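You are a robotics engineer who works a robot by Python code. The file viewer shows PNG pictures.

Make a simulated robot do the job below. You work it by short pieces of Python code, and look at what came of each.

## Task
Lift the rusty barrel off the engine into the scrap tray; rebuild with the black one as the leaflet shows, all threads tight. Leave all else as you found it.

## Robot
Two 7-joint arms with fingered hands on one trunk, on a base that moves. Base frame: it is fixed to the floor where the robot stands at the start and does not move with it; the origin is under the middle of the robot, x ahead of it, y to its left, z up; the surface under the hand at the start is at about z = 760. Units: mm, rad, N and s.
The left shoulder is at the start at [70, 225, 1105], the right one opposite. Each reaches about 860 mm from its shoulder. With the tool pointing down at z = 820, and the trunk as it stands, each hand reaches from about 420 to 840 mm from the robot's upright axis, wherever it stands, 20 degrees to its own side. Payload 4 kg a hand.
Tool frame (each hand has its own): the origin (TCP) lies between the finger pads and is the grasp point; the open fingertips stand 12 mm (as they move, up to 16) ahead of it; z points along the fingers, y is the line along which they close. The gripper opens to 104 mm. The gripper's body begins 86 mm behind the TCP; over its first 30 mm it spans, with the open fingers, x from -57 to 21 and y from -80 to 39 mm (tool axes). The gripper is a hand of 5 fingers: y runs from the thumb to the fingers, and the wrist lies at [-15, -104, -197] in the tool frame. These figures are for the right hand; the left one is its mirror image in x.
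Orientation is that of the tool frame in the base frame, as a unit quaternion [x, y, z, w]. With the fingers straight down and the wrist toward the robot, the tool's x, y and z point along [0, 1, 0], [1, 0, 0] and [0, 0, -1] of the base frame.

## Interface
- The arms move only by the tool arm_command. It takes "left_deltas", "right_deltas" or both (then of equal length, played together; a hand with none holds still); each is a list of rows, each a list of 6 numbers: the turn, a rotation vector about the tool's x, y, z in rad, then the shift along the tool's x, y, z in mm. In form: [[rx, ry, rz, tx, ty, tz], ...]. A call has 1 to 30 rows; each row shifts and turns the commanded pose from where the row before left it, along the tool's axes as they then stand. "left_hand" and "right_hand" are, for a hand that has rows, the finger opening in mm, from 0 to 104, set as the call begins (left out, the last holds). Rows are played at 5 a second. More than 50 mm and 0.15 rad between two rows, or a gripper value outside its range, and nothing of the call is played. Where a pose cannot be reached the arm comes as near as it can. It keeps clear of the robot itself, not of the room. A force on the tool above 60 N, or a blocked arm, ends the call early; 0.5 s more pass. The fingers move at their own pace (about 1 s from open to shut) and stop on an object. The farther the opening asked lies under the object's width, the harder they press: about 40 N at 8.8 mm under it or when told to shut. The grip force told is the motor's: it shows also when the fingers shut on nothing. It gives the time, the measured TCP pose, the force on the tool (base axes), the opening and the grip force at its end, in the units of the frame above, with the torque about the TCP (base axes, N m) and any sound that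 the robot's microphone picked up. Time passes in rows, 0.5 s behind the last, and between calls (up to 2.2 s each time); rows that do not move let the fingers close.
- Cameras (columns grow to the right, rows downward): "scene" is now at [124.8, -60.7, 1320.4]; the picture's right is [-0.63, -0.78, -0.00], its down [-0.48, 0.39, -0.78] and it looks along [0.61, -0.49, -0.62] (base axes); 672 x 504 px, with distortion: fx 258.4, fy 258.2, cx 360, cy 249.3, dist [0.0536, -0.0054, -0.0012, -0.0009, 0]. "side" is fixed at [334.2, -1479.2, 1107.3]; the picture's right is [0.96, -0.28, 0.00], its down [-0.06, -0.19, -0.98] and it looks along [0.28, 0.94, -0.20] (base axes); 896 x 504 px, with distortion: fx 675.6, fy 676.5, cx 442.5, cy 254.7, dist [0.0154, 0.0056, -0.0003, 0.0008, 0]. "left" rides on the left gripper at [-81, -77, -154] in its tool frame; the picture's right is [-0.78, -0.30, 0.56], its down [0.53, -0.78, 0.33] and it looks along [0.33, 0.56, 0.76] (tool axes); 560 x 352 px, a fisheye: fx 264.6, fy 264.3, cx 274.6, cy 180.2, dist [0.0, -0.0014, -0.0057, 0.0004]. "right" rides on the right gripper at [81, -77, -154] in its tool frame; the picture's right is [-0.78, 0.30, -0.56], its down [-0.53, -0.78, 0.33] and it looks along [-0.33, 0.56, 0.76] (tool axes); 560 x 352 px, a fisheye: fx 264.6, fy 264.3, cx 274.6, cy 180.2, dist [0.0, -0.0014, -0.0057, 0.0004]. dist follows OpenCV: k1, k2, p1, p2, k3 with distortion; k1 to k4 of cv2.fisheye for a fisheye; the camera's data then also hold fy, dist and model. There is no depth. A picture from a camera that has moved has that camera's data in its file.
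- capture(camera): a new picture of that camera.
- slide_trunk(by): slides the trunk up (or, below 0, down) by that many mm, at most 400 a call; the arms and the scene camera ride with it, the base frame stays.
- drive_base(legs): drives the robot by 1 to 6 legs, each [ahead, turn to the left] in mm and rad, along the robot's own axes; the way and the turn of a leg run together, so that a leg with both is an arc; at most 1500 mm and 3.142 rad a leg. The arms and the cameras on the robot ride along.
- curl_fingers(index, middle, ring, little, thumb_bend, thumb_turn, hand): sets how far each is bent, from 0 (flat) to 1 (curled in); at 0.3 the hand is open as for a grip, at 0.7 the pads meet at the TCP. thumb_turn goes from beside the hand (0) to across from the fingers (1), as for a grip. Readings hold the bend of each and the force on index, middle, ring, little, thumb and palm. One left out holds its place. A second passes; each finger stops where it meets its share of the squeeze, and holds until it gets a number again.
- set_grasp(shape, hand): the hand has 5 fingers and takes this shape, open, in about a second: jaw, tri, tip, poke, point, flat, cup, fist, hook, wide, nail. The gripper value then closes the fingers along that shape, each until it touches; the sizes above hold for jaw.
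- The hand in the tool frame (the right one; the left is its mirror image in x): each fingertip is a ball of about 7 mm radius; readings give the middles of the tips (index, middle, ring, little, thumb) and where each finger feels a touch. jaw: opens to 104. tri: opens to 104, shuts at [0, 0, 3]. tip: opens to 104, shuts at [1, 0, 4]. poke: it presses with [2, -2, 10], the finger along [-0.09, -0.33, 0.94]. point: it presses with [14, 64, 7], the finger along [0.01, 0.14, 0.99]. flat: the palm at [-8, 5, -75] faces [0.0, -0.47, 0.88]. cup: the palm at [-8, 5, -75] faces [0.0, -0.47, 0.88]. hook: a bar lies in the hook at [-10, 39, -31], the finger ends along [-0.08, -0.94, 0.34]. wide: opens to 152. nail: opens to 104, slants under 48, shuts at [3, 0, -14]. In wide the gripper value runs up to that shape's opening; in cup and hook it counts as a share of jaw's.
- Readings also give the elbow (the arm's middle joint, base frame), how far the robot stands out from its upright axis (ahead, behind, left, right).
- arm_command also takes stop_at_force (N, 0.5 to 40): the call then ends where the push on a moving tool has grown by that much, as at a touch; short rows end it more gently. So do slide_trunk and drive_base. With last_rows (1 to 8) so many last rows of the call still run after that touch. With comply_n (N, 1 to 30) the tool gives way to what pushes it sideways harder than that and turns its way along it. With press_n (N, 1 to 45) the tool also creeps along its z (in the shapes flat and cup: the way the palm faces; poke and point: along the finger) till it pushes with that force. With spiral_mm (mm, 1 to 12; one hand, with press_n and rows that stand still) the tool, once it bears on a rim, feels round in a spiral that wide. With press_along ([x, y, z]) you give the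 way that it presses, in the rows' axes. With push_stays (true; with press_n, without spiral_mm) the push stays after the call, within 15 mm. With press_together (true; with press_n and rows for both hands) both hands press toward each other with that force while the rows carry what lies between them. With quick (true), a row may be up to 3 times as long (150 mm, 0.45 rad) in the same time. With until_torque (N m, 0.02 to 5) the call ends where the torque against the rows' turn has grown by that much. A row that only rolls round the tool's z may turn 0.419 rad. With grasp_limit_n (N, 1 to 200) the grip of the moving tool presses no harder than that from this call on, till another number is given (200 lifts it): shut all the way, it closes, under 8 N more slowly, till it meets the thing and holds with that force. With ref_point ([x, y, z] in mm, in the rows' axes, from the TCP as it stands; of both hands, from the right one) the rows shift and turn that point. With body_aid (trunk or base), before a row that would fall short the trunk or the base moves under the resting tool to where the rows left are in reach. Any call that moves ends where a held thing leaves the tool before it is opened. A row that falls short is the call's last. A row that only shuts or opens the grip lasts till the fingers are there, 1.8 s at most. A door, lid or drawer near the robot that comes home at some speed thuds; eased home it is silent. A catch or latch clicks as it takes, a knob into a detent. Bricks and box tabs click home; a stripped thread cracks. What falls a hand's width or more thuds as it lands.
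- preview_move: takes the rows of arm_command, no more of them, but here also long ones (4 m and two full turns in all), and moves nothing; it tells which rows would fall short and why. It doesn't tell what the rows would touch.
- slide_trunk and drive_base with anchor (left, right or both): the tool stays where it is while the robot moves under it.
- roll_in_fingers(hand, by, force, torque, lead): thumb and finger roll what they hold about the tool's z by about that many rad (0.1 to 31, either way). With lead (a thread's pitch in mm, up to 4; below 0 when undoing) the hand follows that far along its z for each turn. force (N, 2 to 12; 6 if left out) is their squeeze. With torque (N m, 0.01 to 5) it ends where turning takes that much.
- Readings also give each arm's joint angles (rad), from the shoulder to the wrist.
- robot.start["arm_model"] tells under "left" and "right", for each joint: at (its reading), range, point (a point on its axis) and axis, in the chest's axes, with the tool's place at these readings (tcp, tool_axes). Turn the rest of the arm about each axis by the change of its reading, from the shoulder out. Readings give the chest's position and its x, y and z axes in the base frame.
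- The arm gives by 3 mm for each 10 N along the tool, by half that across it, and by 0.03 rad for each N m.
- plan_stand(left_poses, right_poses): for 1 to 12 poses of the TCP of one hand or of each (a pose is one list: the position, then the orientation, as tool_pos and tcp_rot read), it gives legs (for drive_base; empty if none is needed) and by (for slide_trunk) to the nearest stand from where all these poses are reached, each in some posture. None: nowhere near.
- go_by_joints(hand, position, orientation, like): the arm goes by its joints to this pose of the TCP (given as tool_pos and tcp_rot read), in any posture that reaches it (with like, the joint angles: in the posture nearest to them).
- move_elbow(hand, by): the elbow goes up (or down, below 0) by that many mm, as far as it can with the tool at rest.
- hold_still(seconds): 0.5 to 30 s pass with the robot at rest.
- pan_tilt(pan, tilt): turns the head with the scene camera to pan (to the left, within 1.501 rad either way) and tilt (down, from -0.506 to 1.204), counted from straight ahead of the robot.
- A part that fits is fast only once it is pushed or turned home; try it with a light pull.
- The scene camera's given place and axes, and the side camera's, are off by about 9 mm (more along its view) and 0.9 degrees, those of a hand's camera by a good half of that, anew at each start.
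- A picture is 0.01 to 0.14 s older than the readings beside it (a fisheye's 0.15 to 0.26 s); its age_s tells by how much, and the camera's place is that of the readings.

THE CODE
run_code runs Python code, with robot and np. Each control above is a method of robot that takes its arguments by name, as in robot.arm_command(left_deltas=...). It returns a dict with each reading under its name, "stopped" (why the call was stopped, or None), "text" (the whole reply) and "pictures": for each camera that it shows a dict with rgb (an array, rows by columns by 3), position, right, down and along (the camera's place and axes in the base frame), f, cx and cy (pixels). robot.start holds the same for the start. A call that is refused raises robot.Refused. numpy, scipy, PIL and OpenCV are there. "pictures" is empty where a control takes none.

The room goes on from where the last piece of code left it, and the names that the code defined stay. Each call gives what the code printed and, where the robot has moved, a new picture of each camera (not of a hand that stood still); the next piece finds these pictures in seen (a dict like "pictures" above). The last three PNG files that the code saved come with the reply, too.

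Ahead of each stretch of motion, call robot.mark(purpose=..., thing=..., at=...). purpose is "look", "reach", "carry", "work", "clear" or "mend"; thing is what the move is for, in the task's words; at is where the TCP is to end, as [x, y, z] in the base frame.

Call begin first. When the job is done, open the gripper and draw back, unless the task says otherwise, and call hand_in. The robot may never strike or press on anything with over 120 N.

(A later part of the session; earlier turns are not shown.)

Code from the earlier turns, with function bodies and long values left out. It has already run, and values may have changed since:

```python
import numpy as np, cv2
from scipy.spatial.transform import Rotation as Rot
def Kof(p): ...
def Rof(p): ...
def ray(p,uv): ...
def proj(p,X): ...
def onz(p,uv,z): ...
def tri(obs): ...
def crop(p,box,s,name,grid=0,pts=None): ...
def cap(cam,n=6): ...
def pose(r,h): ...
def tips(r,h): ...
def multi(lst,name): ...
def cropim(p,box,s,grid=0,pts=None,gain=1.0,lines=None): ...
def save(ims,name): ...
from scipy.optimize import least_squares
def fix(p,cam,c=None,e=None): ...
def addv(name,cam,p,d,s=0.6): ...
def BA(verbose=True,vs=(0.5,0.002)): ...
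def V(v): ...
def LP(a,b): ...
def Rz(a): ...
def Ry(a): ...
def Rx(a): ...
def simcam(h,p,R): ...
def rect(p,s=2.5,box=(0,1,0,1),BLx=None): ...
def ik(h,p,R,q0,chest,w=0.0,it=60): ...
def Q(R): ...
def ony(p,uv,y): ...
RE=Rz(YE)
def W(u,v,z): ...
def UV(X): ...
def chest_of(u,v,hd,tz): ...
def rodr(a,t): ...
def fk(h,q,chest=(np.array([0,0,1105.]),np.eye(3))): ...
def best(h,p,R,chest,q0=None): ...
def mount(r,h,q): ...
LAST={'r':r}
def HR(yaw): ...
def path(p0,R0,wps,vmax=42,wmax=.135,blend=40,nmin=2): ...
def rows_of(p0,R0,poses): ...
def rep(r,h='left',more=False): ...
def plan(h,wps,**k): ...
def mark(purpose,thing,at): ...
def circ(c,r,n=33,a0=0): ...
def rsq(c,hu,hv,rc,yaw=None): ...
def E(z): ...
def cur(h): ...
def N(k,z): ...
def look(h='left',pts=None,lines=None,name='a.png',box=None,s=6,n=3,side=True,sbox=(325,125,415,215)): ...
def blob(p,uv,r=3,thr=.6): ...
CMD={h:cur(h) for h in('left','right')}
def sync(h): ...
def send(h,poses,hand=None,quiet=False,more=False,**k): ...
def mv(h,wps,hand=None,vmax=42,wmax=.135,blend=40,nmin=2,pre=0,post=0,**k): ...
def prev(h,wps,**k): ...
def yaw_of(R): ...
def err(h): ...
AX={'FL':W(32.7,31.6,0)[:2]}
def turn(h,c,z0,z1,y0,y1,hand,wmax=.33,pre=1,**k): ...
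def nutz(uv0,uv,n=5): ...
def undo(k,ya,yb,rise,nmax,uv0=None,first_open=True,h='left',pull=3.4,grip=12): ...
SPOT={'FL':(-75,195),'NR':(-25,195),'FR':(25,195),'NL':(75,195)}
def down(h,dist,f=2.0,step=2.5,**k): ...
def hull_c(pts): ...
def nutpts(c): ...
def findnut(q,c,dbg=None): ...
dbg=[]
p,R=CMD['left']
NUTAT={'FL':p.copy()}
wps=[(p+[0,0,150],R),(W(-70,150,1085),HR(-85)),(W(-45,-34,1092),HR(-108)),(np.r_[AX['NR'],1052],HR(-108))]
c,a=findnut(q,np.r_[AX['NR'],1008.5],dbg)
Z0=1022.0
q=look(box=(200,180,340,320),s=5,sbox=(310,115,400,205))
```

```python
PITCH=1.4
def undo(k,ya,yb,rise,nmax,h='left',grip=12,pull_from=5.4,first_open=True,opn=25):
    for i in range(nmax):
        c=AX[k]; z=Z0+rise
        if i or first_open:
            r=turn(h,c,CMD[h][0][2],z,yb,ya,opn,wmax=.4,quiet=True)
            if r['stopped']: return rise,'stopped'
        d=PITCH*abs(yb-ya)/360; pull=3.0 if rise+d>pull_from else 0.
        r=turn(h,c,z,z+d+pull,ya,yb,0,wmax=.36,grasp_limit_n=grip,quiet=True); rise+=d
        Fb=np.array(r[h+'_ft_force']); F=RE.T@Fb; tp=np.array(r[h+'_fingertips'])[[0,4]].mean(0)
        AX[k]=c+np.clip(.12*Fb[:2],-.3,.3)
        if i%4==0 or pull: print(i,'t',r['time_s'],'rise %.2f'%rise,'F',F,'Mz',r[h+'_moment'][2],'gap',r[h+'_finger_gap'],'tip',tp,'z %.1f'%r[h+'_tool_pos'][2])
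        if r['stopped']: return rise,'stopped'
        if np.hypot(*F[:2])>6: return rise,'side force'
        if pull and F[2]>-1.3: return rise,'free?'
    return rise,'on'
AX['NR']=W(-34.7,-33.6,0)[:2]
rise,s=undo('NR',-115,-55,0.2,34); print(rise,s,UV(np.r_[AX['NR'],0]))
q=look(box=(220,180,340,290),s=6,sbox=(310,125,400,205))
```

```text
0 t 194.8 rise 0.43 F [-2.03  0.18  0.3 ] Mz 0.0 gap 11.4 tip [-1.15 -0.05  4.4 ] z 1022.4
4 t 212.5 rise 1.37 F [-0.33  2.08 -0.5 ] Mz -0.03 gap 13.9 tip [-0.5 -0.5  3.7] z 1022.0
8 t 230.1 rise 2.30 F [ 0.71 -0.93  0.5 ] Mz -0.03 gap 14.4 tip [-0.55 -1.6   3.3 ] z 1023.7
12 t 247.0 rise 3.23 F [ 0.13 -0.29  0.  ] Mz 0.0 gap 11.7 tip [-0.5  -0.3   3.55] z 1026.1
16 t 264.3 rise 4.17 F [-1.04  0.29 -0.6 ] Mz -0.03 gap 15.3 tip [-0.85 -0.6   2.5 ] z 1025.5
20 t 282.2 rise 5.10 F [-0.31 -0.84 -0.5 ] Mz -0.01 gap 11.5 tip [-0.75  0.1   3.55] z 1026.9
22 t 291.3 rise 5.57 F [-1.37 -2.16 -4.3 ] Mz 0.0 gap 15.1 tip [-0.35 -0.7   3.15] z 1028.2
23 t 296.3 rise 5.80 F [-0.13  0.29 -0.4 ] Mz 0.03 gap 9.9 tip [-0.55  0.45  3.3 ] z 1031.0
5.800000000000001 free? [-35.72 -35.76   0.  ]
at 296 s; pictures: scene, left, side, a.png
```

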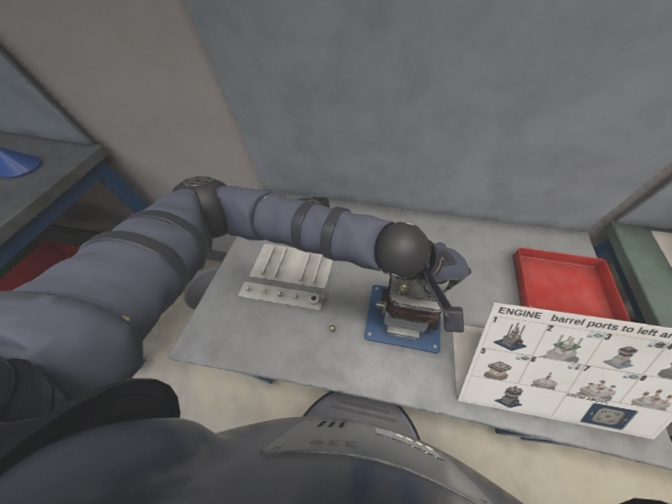

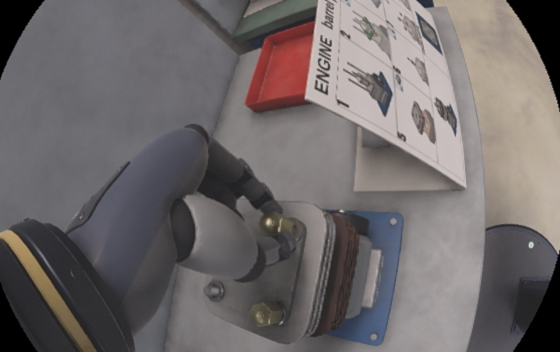

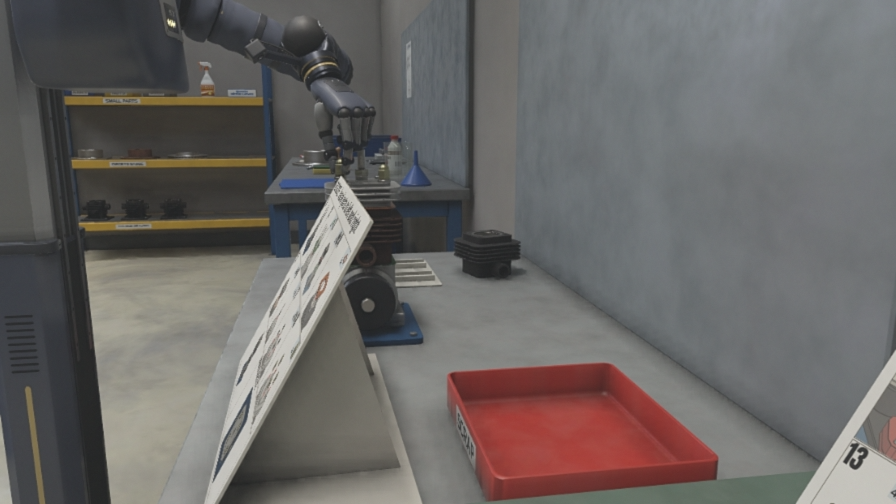

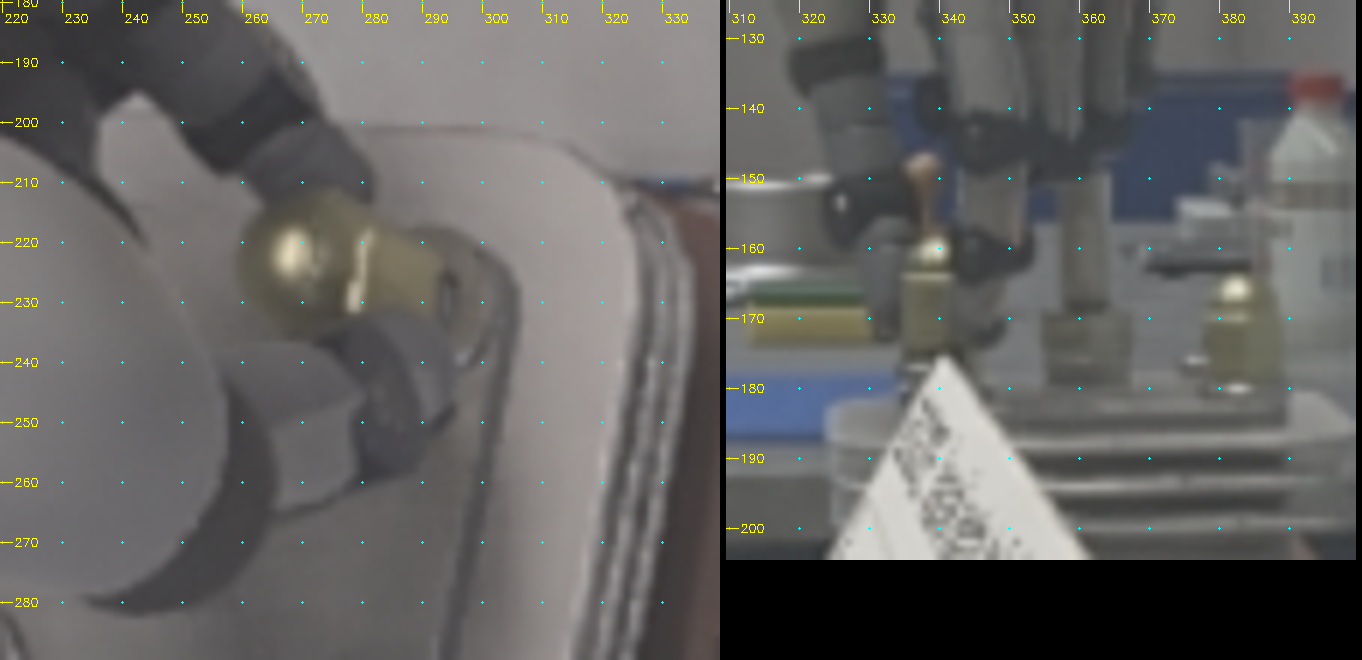

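```python
def park_nut(k,via,yaw=-60):
    p,R=CMD['left']; y0=yaw_of(R)
    mark('carry',NAME[k],W(*SPOT[k],772))
    wps=[(np.r_[p[:2],1082],R)]+via+[(W(*SPOT[k],900),HR(yaw)),(W(*SPOT[k],781),HR(yaw))]
    r=mv('left',wps,blend=30)
    if r['stopped']: return r
    r=down('left',16,2.0,2.5); NUTAT[k]=CMD['left'][0].copy(); print(UV(NUTAT[k]))
    return r
NAME=dict(FL='far left cap nut',FR='far right cap nut',NL='near left cap nut',NR='near right cap nut')
r=park_nut('NR',[(W(-55,150,1075),HR(-60))])
q=look(side=False,box=(230,170,370,290),s=6)
```

```text
t 300.2 left uvz [-25.03 196.74 779.6 ] rpy [  0.14   0.07 -60.05] F [ 0.2  0.1 -0.4] M [ 0.   -0.01 -0.01] gap 10.0 grip 12.0 stop: None
    ["left joints allow a turn about the tool's z of: [0.175, -2.793]"]
t 301.9 left uvz [-23.82 195.76 772.8 ] rpy [  0.     0.   -60.05] F [-0.5 -0.2 -0.4] M [0.01 0.01 0.03] gap 10.7 grip 12.1 stop: stopped in row 6 (left hand): the force on the tool changed by as much as was asked; the commanded pose now lies on the row's line, as far along as the tool got
    ["left joints allow a turn about the tool's z of: [0.175, -2.793]", "stopped in row 6 (left hand): the force on the tool changed by as much as was asked; the commanded pose now lies on the row's line, as far along as the tool got"]
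[-24.18 196.05 773.04]
at 302 s; pictures: scene, left, side, a.png
```

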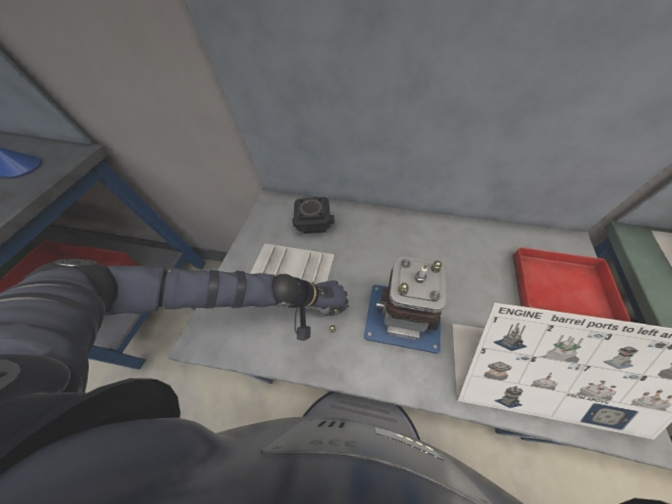

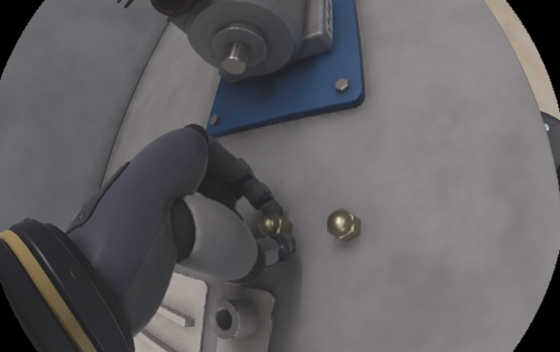

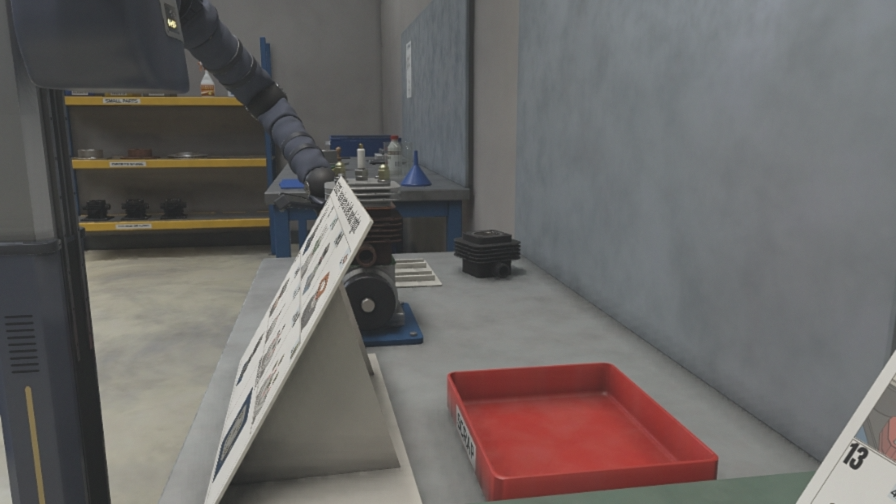

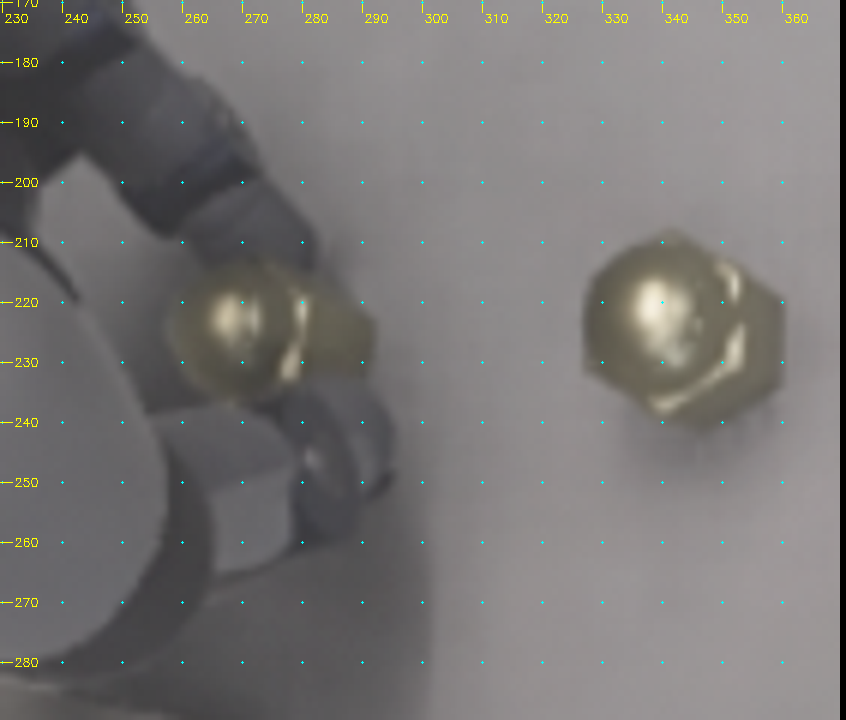

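```python
def release(k,opn=30):
    p,R=CMD['left']; mark('clear',NAME[k],p+[0,0,40]); return send('left',[(p,R)],opn,quiet=True)
AX['FR']=W(32.0,-34.2,0)[:2]; p,R=CMD['left']
wps=[(p+[0,0,150],R),(W(10,160,1090),HR(-125)),(W(40,-34,1098),HR(-183)),(np.r_[AX['FR'],1052],HR(-183))]
prev('left',wps,blend=40)
release('NR'); mark('reach',NAME['FR'],np.r_[AX['FR'],1022])
r=mv('left',wps,blend=40,post=1,more=True); print(err('left'))
dbg=[];q=fix(cap('left',3),'left'); c,a=findnut(q,np.r_[AX['FR'],1008.5],dbg); print(UV(c),a); save(dbg,'a.png')
```

```text
23 every row is in reach
t 308.8 left uvz [  31.25  -34.18 1050.4 ] rpy [ -0.09  -0.24 176.81] F [ 0.1 -0.6  0.4] M [0. 0. 0.] gap 30.2 grip 0.1 stop: None
    ["left joints allow a turn about the tool's z of: [0.873, -4.712]"]
    ff [0.1, 0.1, 0.0, 0.0, 0.0, 0.0] tips [0.6, 22.0, 4.1] [-0.1, -23.4, 3.7] q [1.447, -0.182, -1.63, 0.911, 2.065, -1.785, -2.053] elbow [ -17.59  210.44 1282.4 ] chest z 1322.8
[-0.76  0.3  -1.24]
[  31.73  -35.27 1008.5 ] 0.8447225116193591
at 309 s; pictures: scene, left, side, a.png
```

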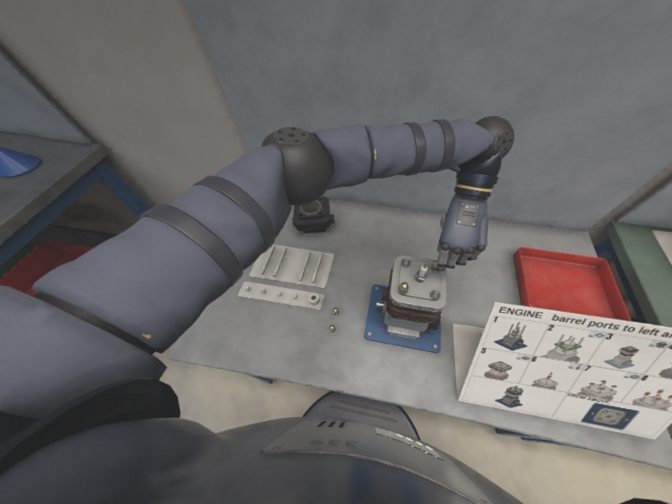

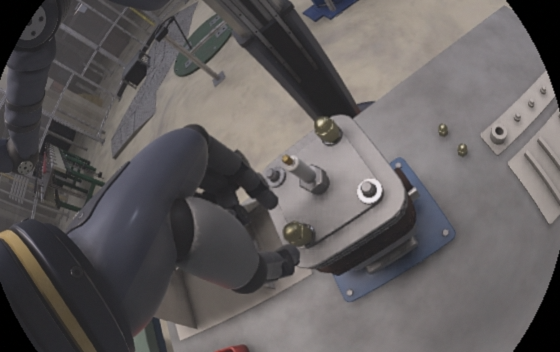

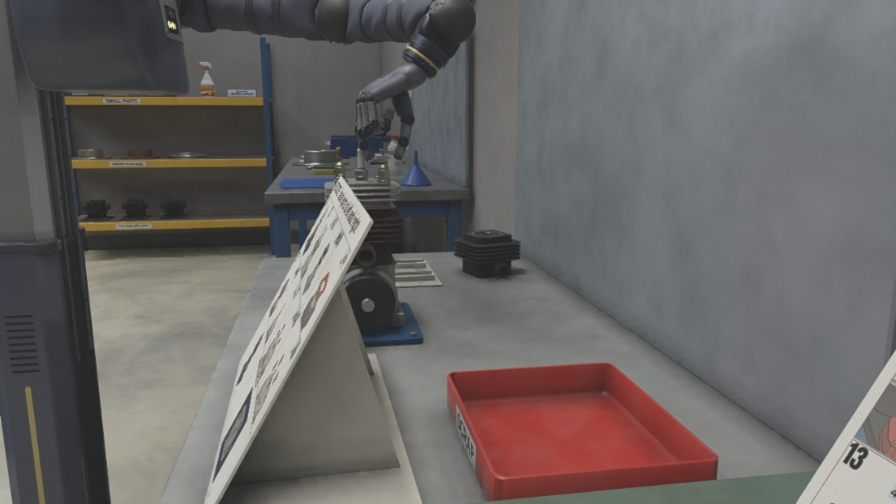

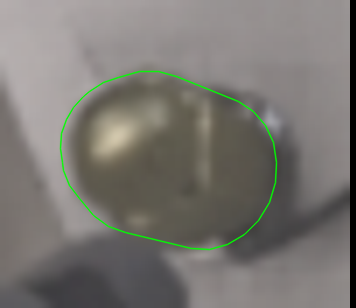

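```python
A3=cap('left',6); R3=r
AX['FR']=W(31.9,-34.5,0)[:2]; PITCH=1.5
r=mv('left',[(np.r_[AX['FR'],1022],HR(-185))],vmax=8,stop_at_force=4); print(err('left'))
assert not r['stopped']
mark('work',NAME['FR'],np.r_[AX['FR'],1030])
r=turn('left',AX['FR'],Z0,Z0+.5,-185,-66,0,wmax=.22,pre=2,grasp_limit_n=16,more=True); print(err('left'))
if not r['stopped'] and np.linalg.norm(r['left_ft_force'])<6:
    rise,s=undo('FR',-185,-66,0.5,15,pull_from=5.6); print(rise,s,UV(np.r_[AX['FR'],0]))
q=look(box=(220,180,340,290),s=6,sbox=(335,125,425,205))
```

```text
t 310.5 left uvz [  32.33  -33.06 1020.  ] rpy [ -0.25  -0.24 175.1 ] F [ 0.   0.8 -0.1] M [ 0.03  0.02 -0.01] gap 30.2 grip 0.1 stop: None
    ["left joints allow a turn about the tool's z of: [0.524, -1.745]"]
[ 1.07  1.28 -1.42]
t 314.4 left uvz [  32.51  -34.65 1021.  ] rpy [  0.05  -0.25 -66.09] F [1.4 1.3 0.8] M [-0.03 -0.01 -0.03] gap 10.3 grip 16.0 stop: None
    ["left joints allow a turn about the tool's z of: [2.618, -2.618]"]
    ff [14.5, 0.0, 0.0, 0.0, 14.8, 0.0] tips [-3.9, 11.9, 4.5] [-3.4, -13.6, 2.6] q [1.566, 0.276, -1.88, 1.834, 1.08, -0.71, 0.663] elbow [ -12.44  363.33 1310.1 ] chest z 1318.5
[ 1.12 -0.72 -1.  ]
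0 t 320.6 rise 1.00 F [-2.16  1.37  0.  ] Mz 0.0 gap 16.3 tip [-1.6   0.55  3.3 ] z 1022.4
4 t 343.8 rise 2.98 F [-0.22 -1.63  0.1 ] Mz -0.04 gap 13.6 tip [-0.45 -1.25  3.65] z 1023.9
8 t 366.9 rise 4.96 F [-1.5  -0.07 -1.1 ] Mz -0.03 gap 12.9 tip [-1.1 -1.   2.8] z 1025.9
10 t 378.2 rise 5.95 F [-0.54 -3.28 -6.6 ] Mz 0.0 gap 11.1 tip [-0.1  -0.65  3.25] z 1029.6
11 t 385.8 rise 6.45 F [0.64 0.57 0.9 ] Mz 0.0 gap 13.4 tip [-0.6 -0.5  3.3] z 1033.2
6.450000000000002 free? [ 31.52 -34.63   0.  ]
at 386 s; pictures: scene, left, side, a.png
```

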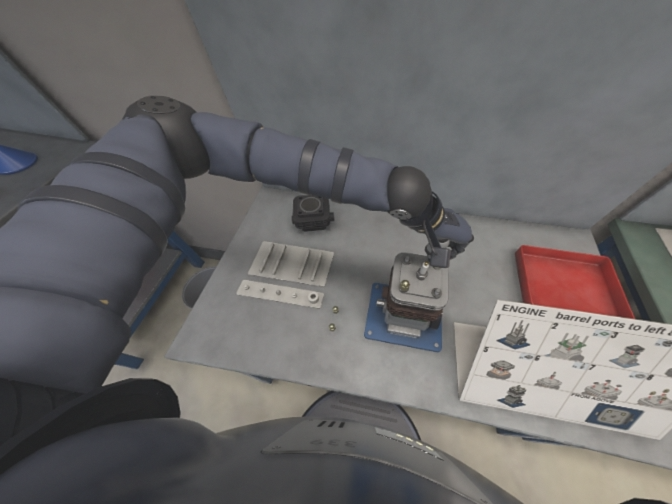

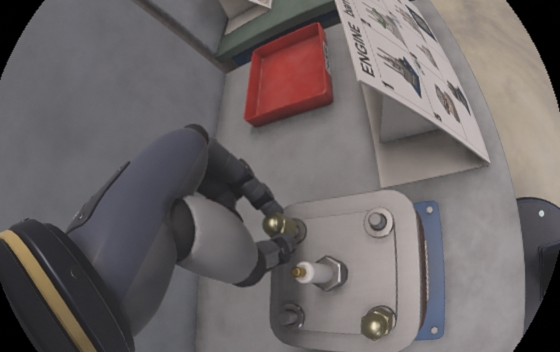

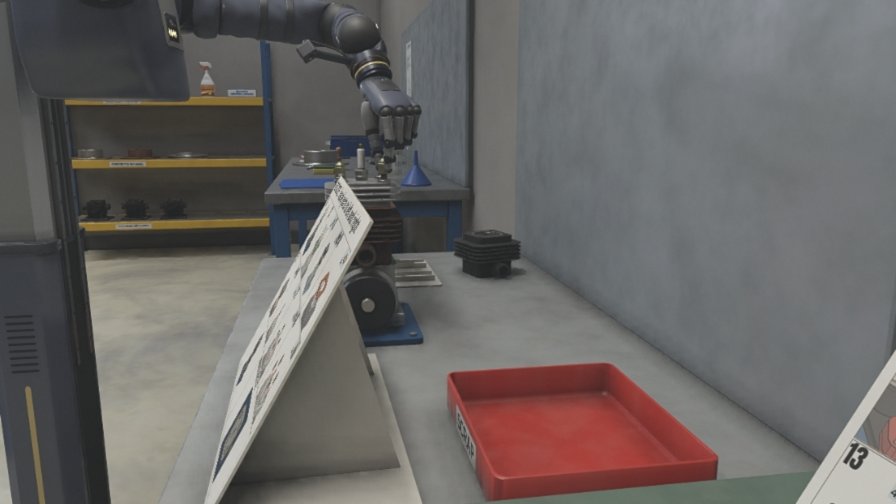

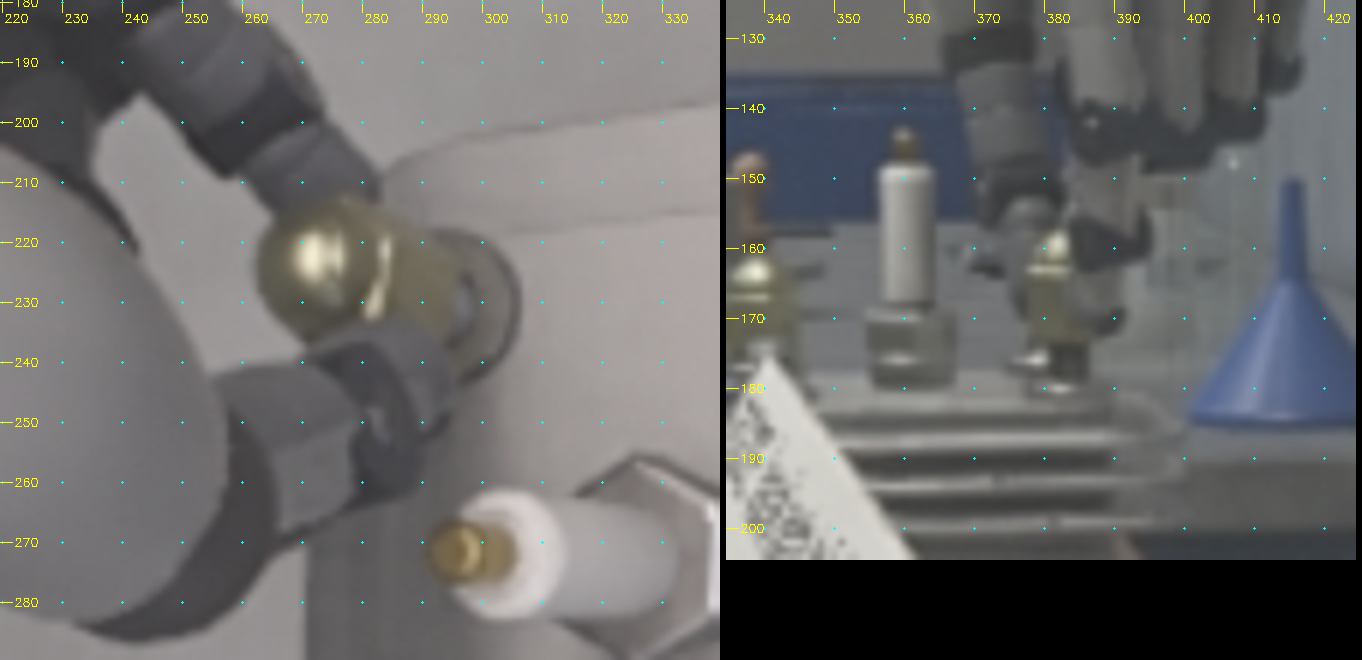

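```python
import builtins
def rep(r,h='left',more=False):
    LAST['r']=r
    p,R=pose(r,h); e=Rot.from_matrix(R@HR(0).T).as_euler('xyz',degrees=True)
    print('t %.1f'%r['time_s'],h,'uvz',UV(p),'rpy',e,'F',RE.T@np.array(r[h+'_ft_force']),'M',RE.T@np.array(r[h+'_moment']),'gap',r[h+'_finger_gap'],'grip',r[h+'_gripper_force'],'stop:',r['stopped'] and r['stopped'][:110])
    std=('time_s','left_','right_','trunk travel','robot x','stands out','chest ','head pan','stopped in','left joints','right joints')
    ex=[l for l in r['text'].split('\n') if l and not l.startswith(std)]
    if ex: print('   ',ex)
    if more: print('    ff',r[h+'_finger forces'],'tips',r[h+'_fingertips'][0],r[h+'_fingertips'][4],'q',r[h+'_joint angles'],'elbow',UV(np.array(r[h+'_elbow'])),'chest z',r['chest position'][2],[l[-18:] for l in r['text'].split('\n') if 'joints allow' in l])
    return r
A4=cap('left',6); R4=LAST['r']
r=park_nut('FR',[(W(45,150,1085),HR(-60))])
q=look(side=False,box=(230,170,420,290),s=5)
p,R=CMD['left']; AX['NL']=W(-34.0,31.8,0)[:2]
wps=[(p+[0,0,150],R),(W(-20,160,1075),HR(-135)),(W(-38,40,1092),HR(-200)),(np.r_[AX['NL'],1052],HR(-200))]
prev('left',wps,blend=40)
```

```text
t 389.8 left uvz [ 25.77 193.09 781.9 ] rpy [  0.11  -0.04 -59.93] F [ 0.46 -0.55 -0.1 ] M [ 0.02  0.   -0.01] gap 13.4 grip 12.2 stop: None
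t 391.4 left uvz [ 24.17 193.01 773.3 ] rpy [  0.11  -0.04 -59.93] F [0.88 0.2  1.  ] M [-0.    0.01 -0.01] gap 13.4 grip 12.1 stop: stopped in row 6 (left hand): the force on the tool changed by as much as was asked; the commanded pose now li
[ 24.28 193.74 773.6 ]
25 every row is in reach
at 391 s; pictures: scene, left, side, a.png
```

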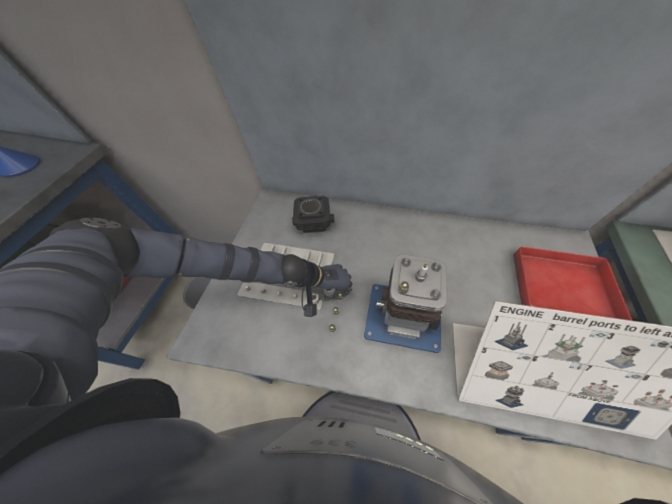

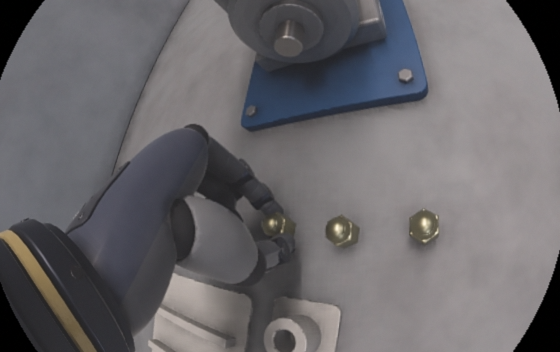

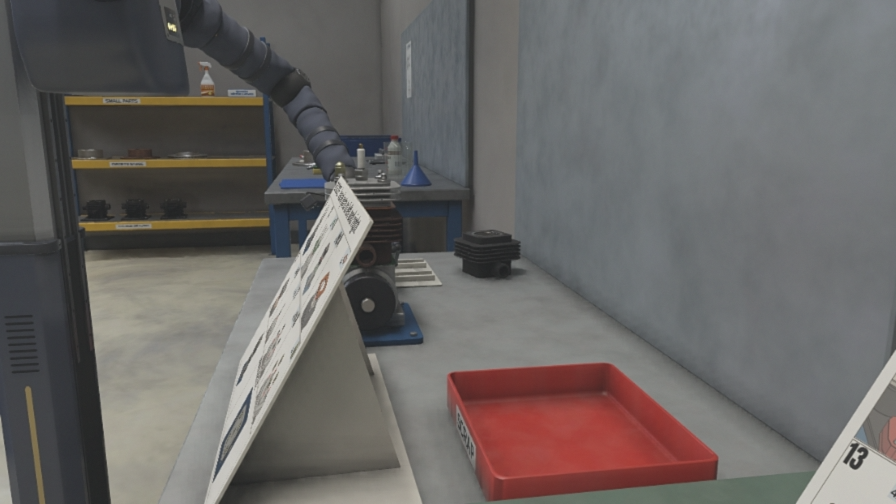

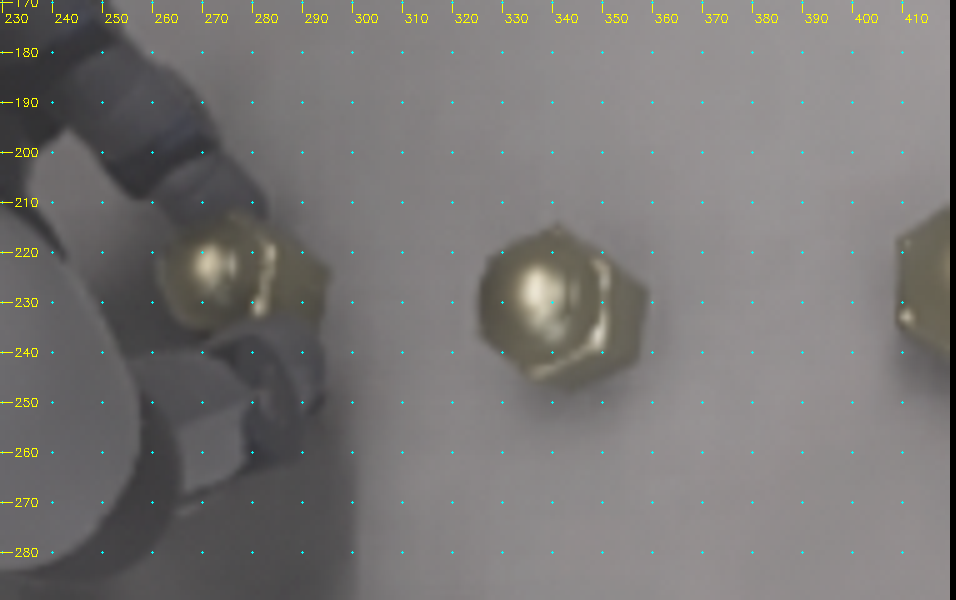

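```python
release('FR'); mark('reach',NAME['NL'],np.r_[AX['NL'],1022])
r=mv('left',wps,blend=40,post=1,more=True); print(err('left'))
A5=cap('left',6); R5=r
dbg=[];q=fix(A5,'left'); c,a=findnut(q,np.r_[AX['NL'],1008.5],dbg); print(UV(c),a); save(dbg,'a.png')
```

```text
t 398.6 left uvz [ -32.34   32.34 1050.9 ] rpy [ -0.16  -0.02 160.31] F [0.38 0.24 1.1 ] M [-0.02 -0.03 -0.03] gap 28.4 grip 0.0 stop: None
    ff [0.0, 0.0, 0.1, 0.0, 0.0, 0.0] tips [-0.6, 22.3, 4.0] [0.5, -22.7, 3.2] q [1.531, 0.028, -1.733, 1.424, 2.117, -1.728, -2.075] elbow [  -3.16  280.24 1299.1 ] chest z 1317.7 ['of: [1.222, -1.92]']
[ 2.29  0.57 -0.97]
[ -33.11   30.26 1008.5 ] 0.8476900112219389
at 399 s; pictures: scene, left, side, a.png
```

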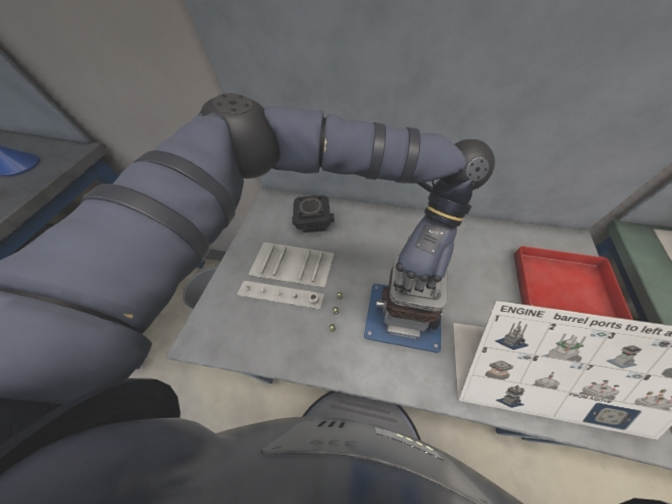

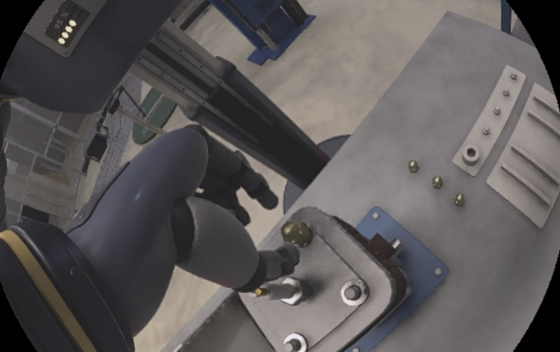

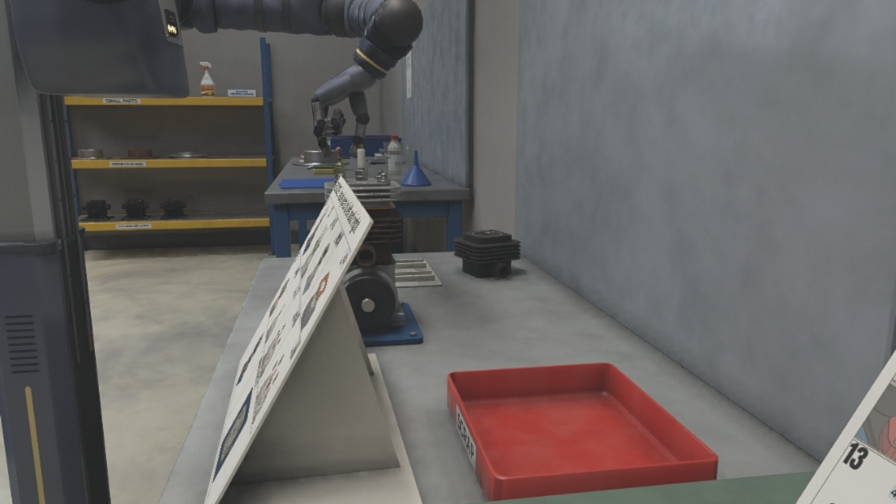

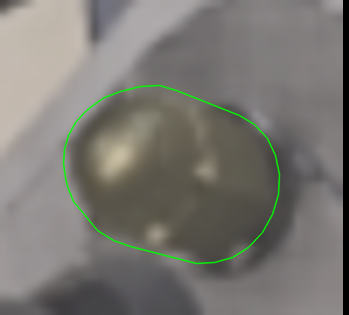

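```python
AX['NL']=W(-34.3,31.2,0)[:2]
r=mv('left',[(np.r_[AX['NL'],1022.5],HR(-200))],vmax=8,stop_at_force=4); print(err('left'))
assert not r['stopped']
mark('work',NAME['NL'],np.r_[AX['NL'],1030])
r=turn('left',AX['NL'],Z0+.5,Z0+.7,-200,-145,0,wmax=.2,pre=2,grasp_limit_n=16,more=True); print(err('left'))
if not r['stopped'] and np.linalg.norm(r['left_ft_force'])<6:
    rise,s=undo('NL',-205,-145,0.15,32,pull_from=5.6); print(rise,s,UV(np.r_[AX['NL'],0]))
q=look(box=(220,180,340,290),s=6,sbox=(305,125,395,205))
```

```text
t 400.4 left uvz [ -32.57   32.62 1021.9 ] rpy [ -0.16  -0.02 160.31] F [-0.03  0.3  -0.2 ] M [-0.04  0.03  0.  ] gap 28.4 grip 0.0 stop: None
[ 2.03  0.97 -0.37]
t 402.9 left uvz [ -34.16   31.54 1022.7 ] rpy [  -0.3     0.11 -144.88] F [-2.25  1.26 -1.6 ] M [-0.01  0.03  0.  ] gap 10.1 grip 16.1 stop: None
    ff [16.1, 0.0, 0.0, 0.0, 15.1, 0.1] tips [-0.9, 13.5, 5.0] [0.2, -13.3, 3.1] q [1.447, 0.307, -1.73, 1.646, 2.077, -1.178, -1.342] elbow [ -19.88  371.56 1281.  ] chest z 1322.1 ['f: [2.269, -0.873]']
[0.7  0.84 0.19]
0 t 406.9 rise 0.40 F [-2.68  0.61 -0.6 ] Mz -0.03 gap 12.7 tip [-0.9  1.2  3. ] z 1020.9
4 t 424.4 rise 1.40 F [-3.71 -1.01 -0.4 ] Mz -0.04 gap 13.3 tip [ 0.   -0.95  3.05] z 1023.3
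8 t 441.6 rise 2.40 F [-0.42  0.15  0.5 ] Mz -0.01 gap 10.5 tip [ 0.25 -1.4   3.  ] z 1024.6
12 t 459.3 rise 3.40 F [-0.18 -0.22  1.1 ] Mz -0.03 gap 11.6 tip [ 0.55 -1.95  3.45] z 1025.1
16 t 477.1 rise 4.40 F [-1.09 -1.93 -0.4 ] Mz -0.03 gap 11.9 tip [-0.7  -1.75  3.6 ] z 1026.0
20 t 494.4 rise 5.40 F [ 0.63 -0.23  0.5 ] Mz -0.02 gap 12.8 tip [-0.2  -0.75  3.6 ] z 1026.9
21 t 498.8 rise 5.65 F [-1.13 -0.73 -5.6 ] Mz -0.04 gap 12.8 tip [-1.05 -1.2   2.95] z 1027.3
22 t 503.9 rise 5.90 F [-1.25  0.37 -3.4 ] Mz -0.03 gap 10.6 tip [-0.85 -1.85  3.65] z 1026.4
23 t 508.1 rise 6.15 F [ 0.62 -0.13  0.1 ] Mz -0.01 gap 14.3 tip [-1.3  -0.15  3.4 ] z 1030.0
6.15 free? [-36.68  30.21   0.  ]
at 508 s; pictures: scene, left, side, a.png
```

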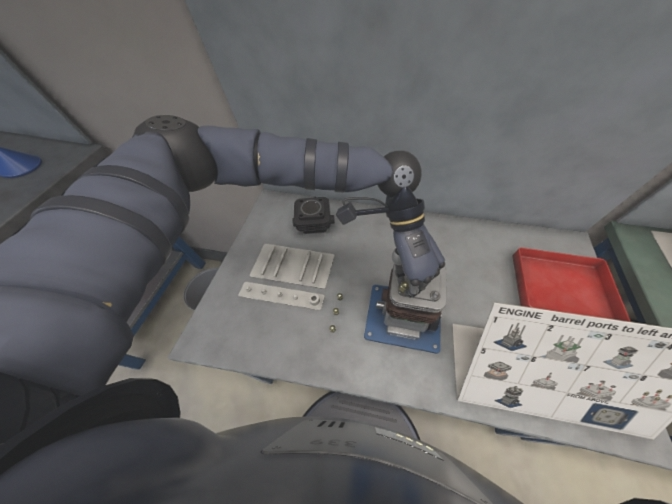

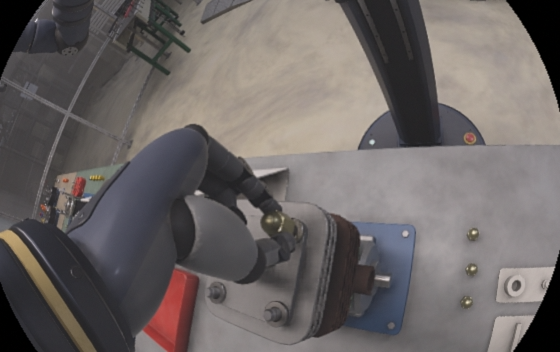

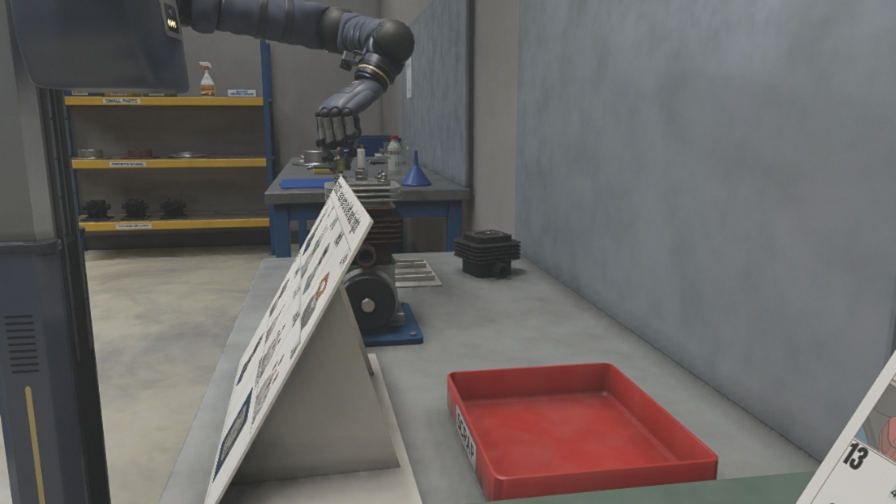

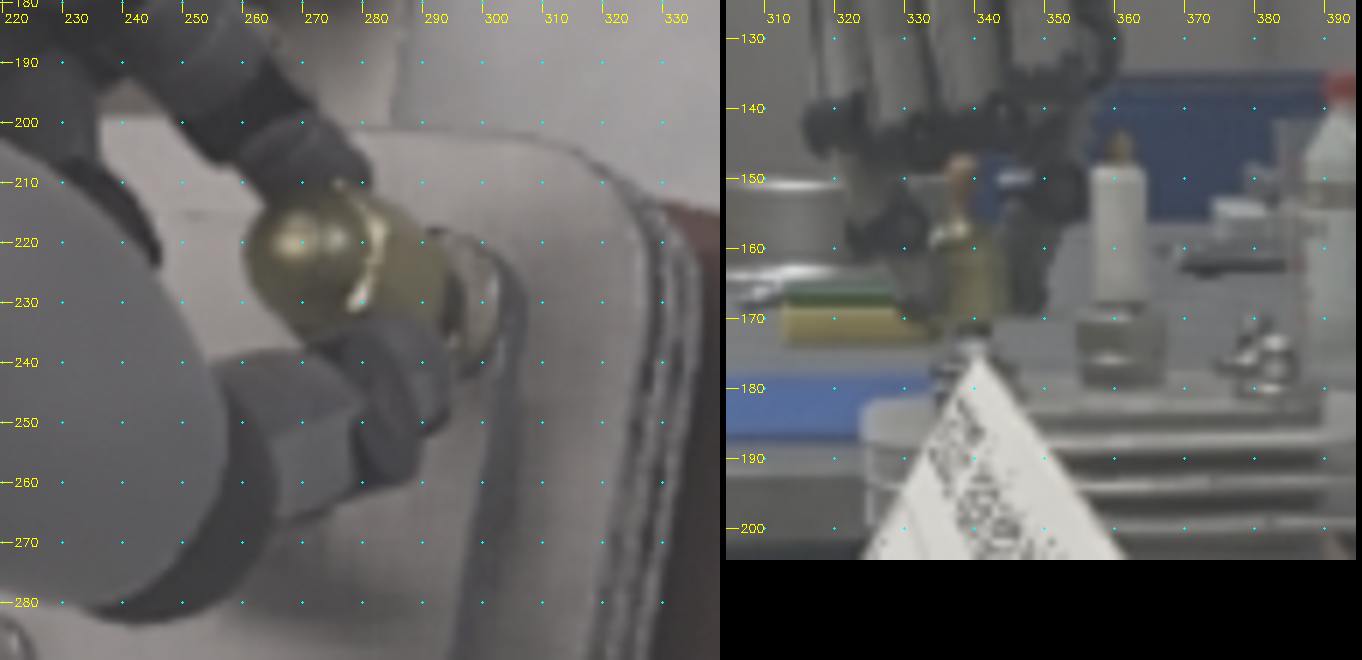

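```python
A6=cap('left',6); R6=LAST['r']
r=park_nut('NL',[(W(20,165,1070),HR(-100))])
A7=cap('left',6); R7=r
save(cropim(A7,(230,170,380,290),6,10,None,1.3),'a.png')
save(cropim(A4,(265,195,410,345),7,10,None,1.3),'b.png')
save(cropim(A5,(400,55,560,235),6,10,None,1.2),'c.png')
```

```text
t 512.0 left uvz [ 77.73 199.13 781.6 ] rpy [ -0.04  -0.11 -60.27] F [-0.49 -0.15  0.  ] M [-0.    0.01 -0.01] gap 14.2 grip 12.3 stop: None
t 513.7 left uvz [ 78.05 195.24 772.2 ] rpy [ -0.04  -0.11 -60.27] F [0.29 0.13 0.9 ] M [-0.01 -0.02  0.  ] gap 14.2 grip 12.3 stop: stopped in row 6 (left hand): the force on the tool changed by as much as was asked; the commanded pose now li
[ 77.85 195.74 772.71]
at 514 s; pictures: scene, left, side, a.png, b.png, c.png
```

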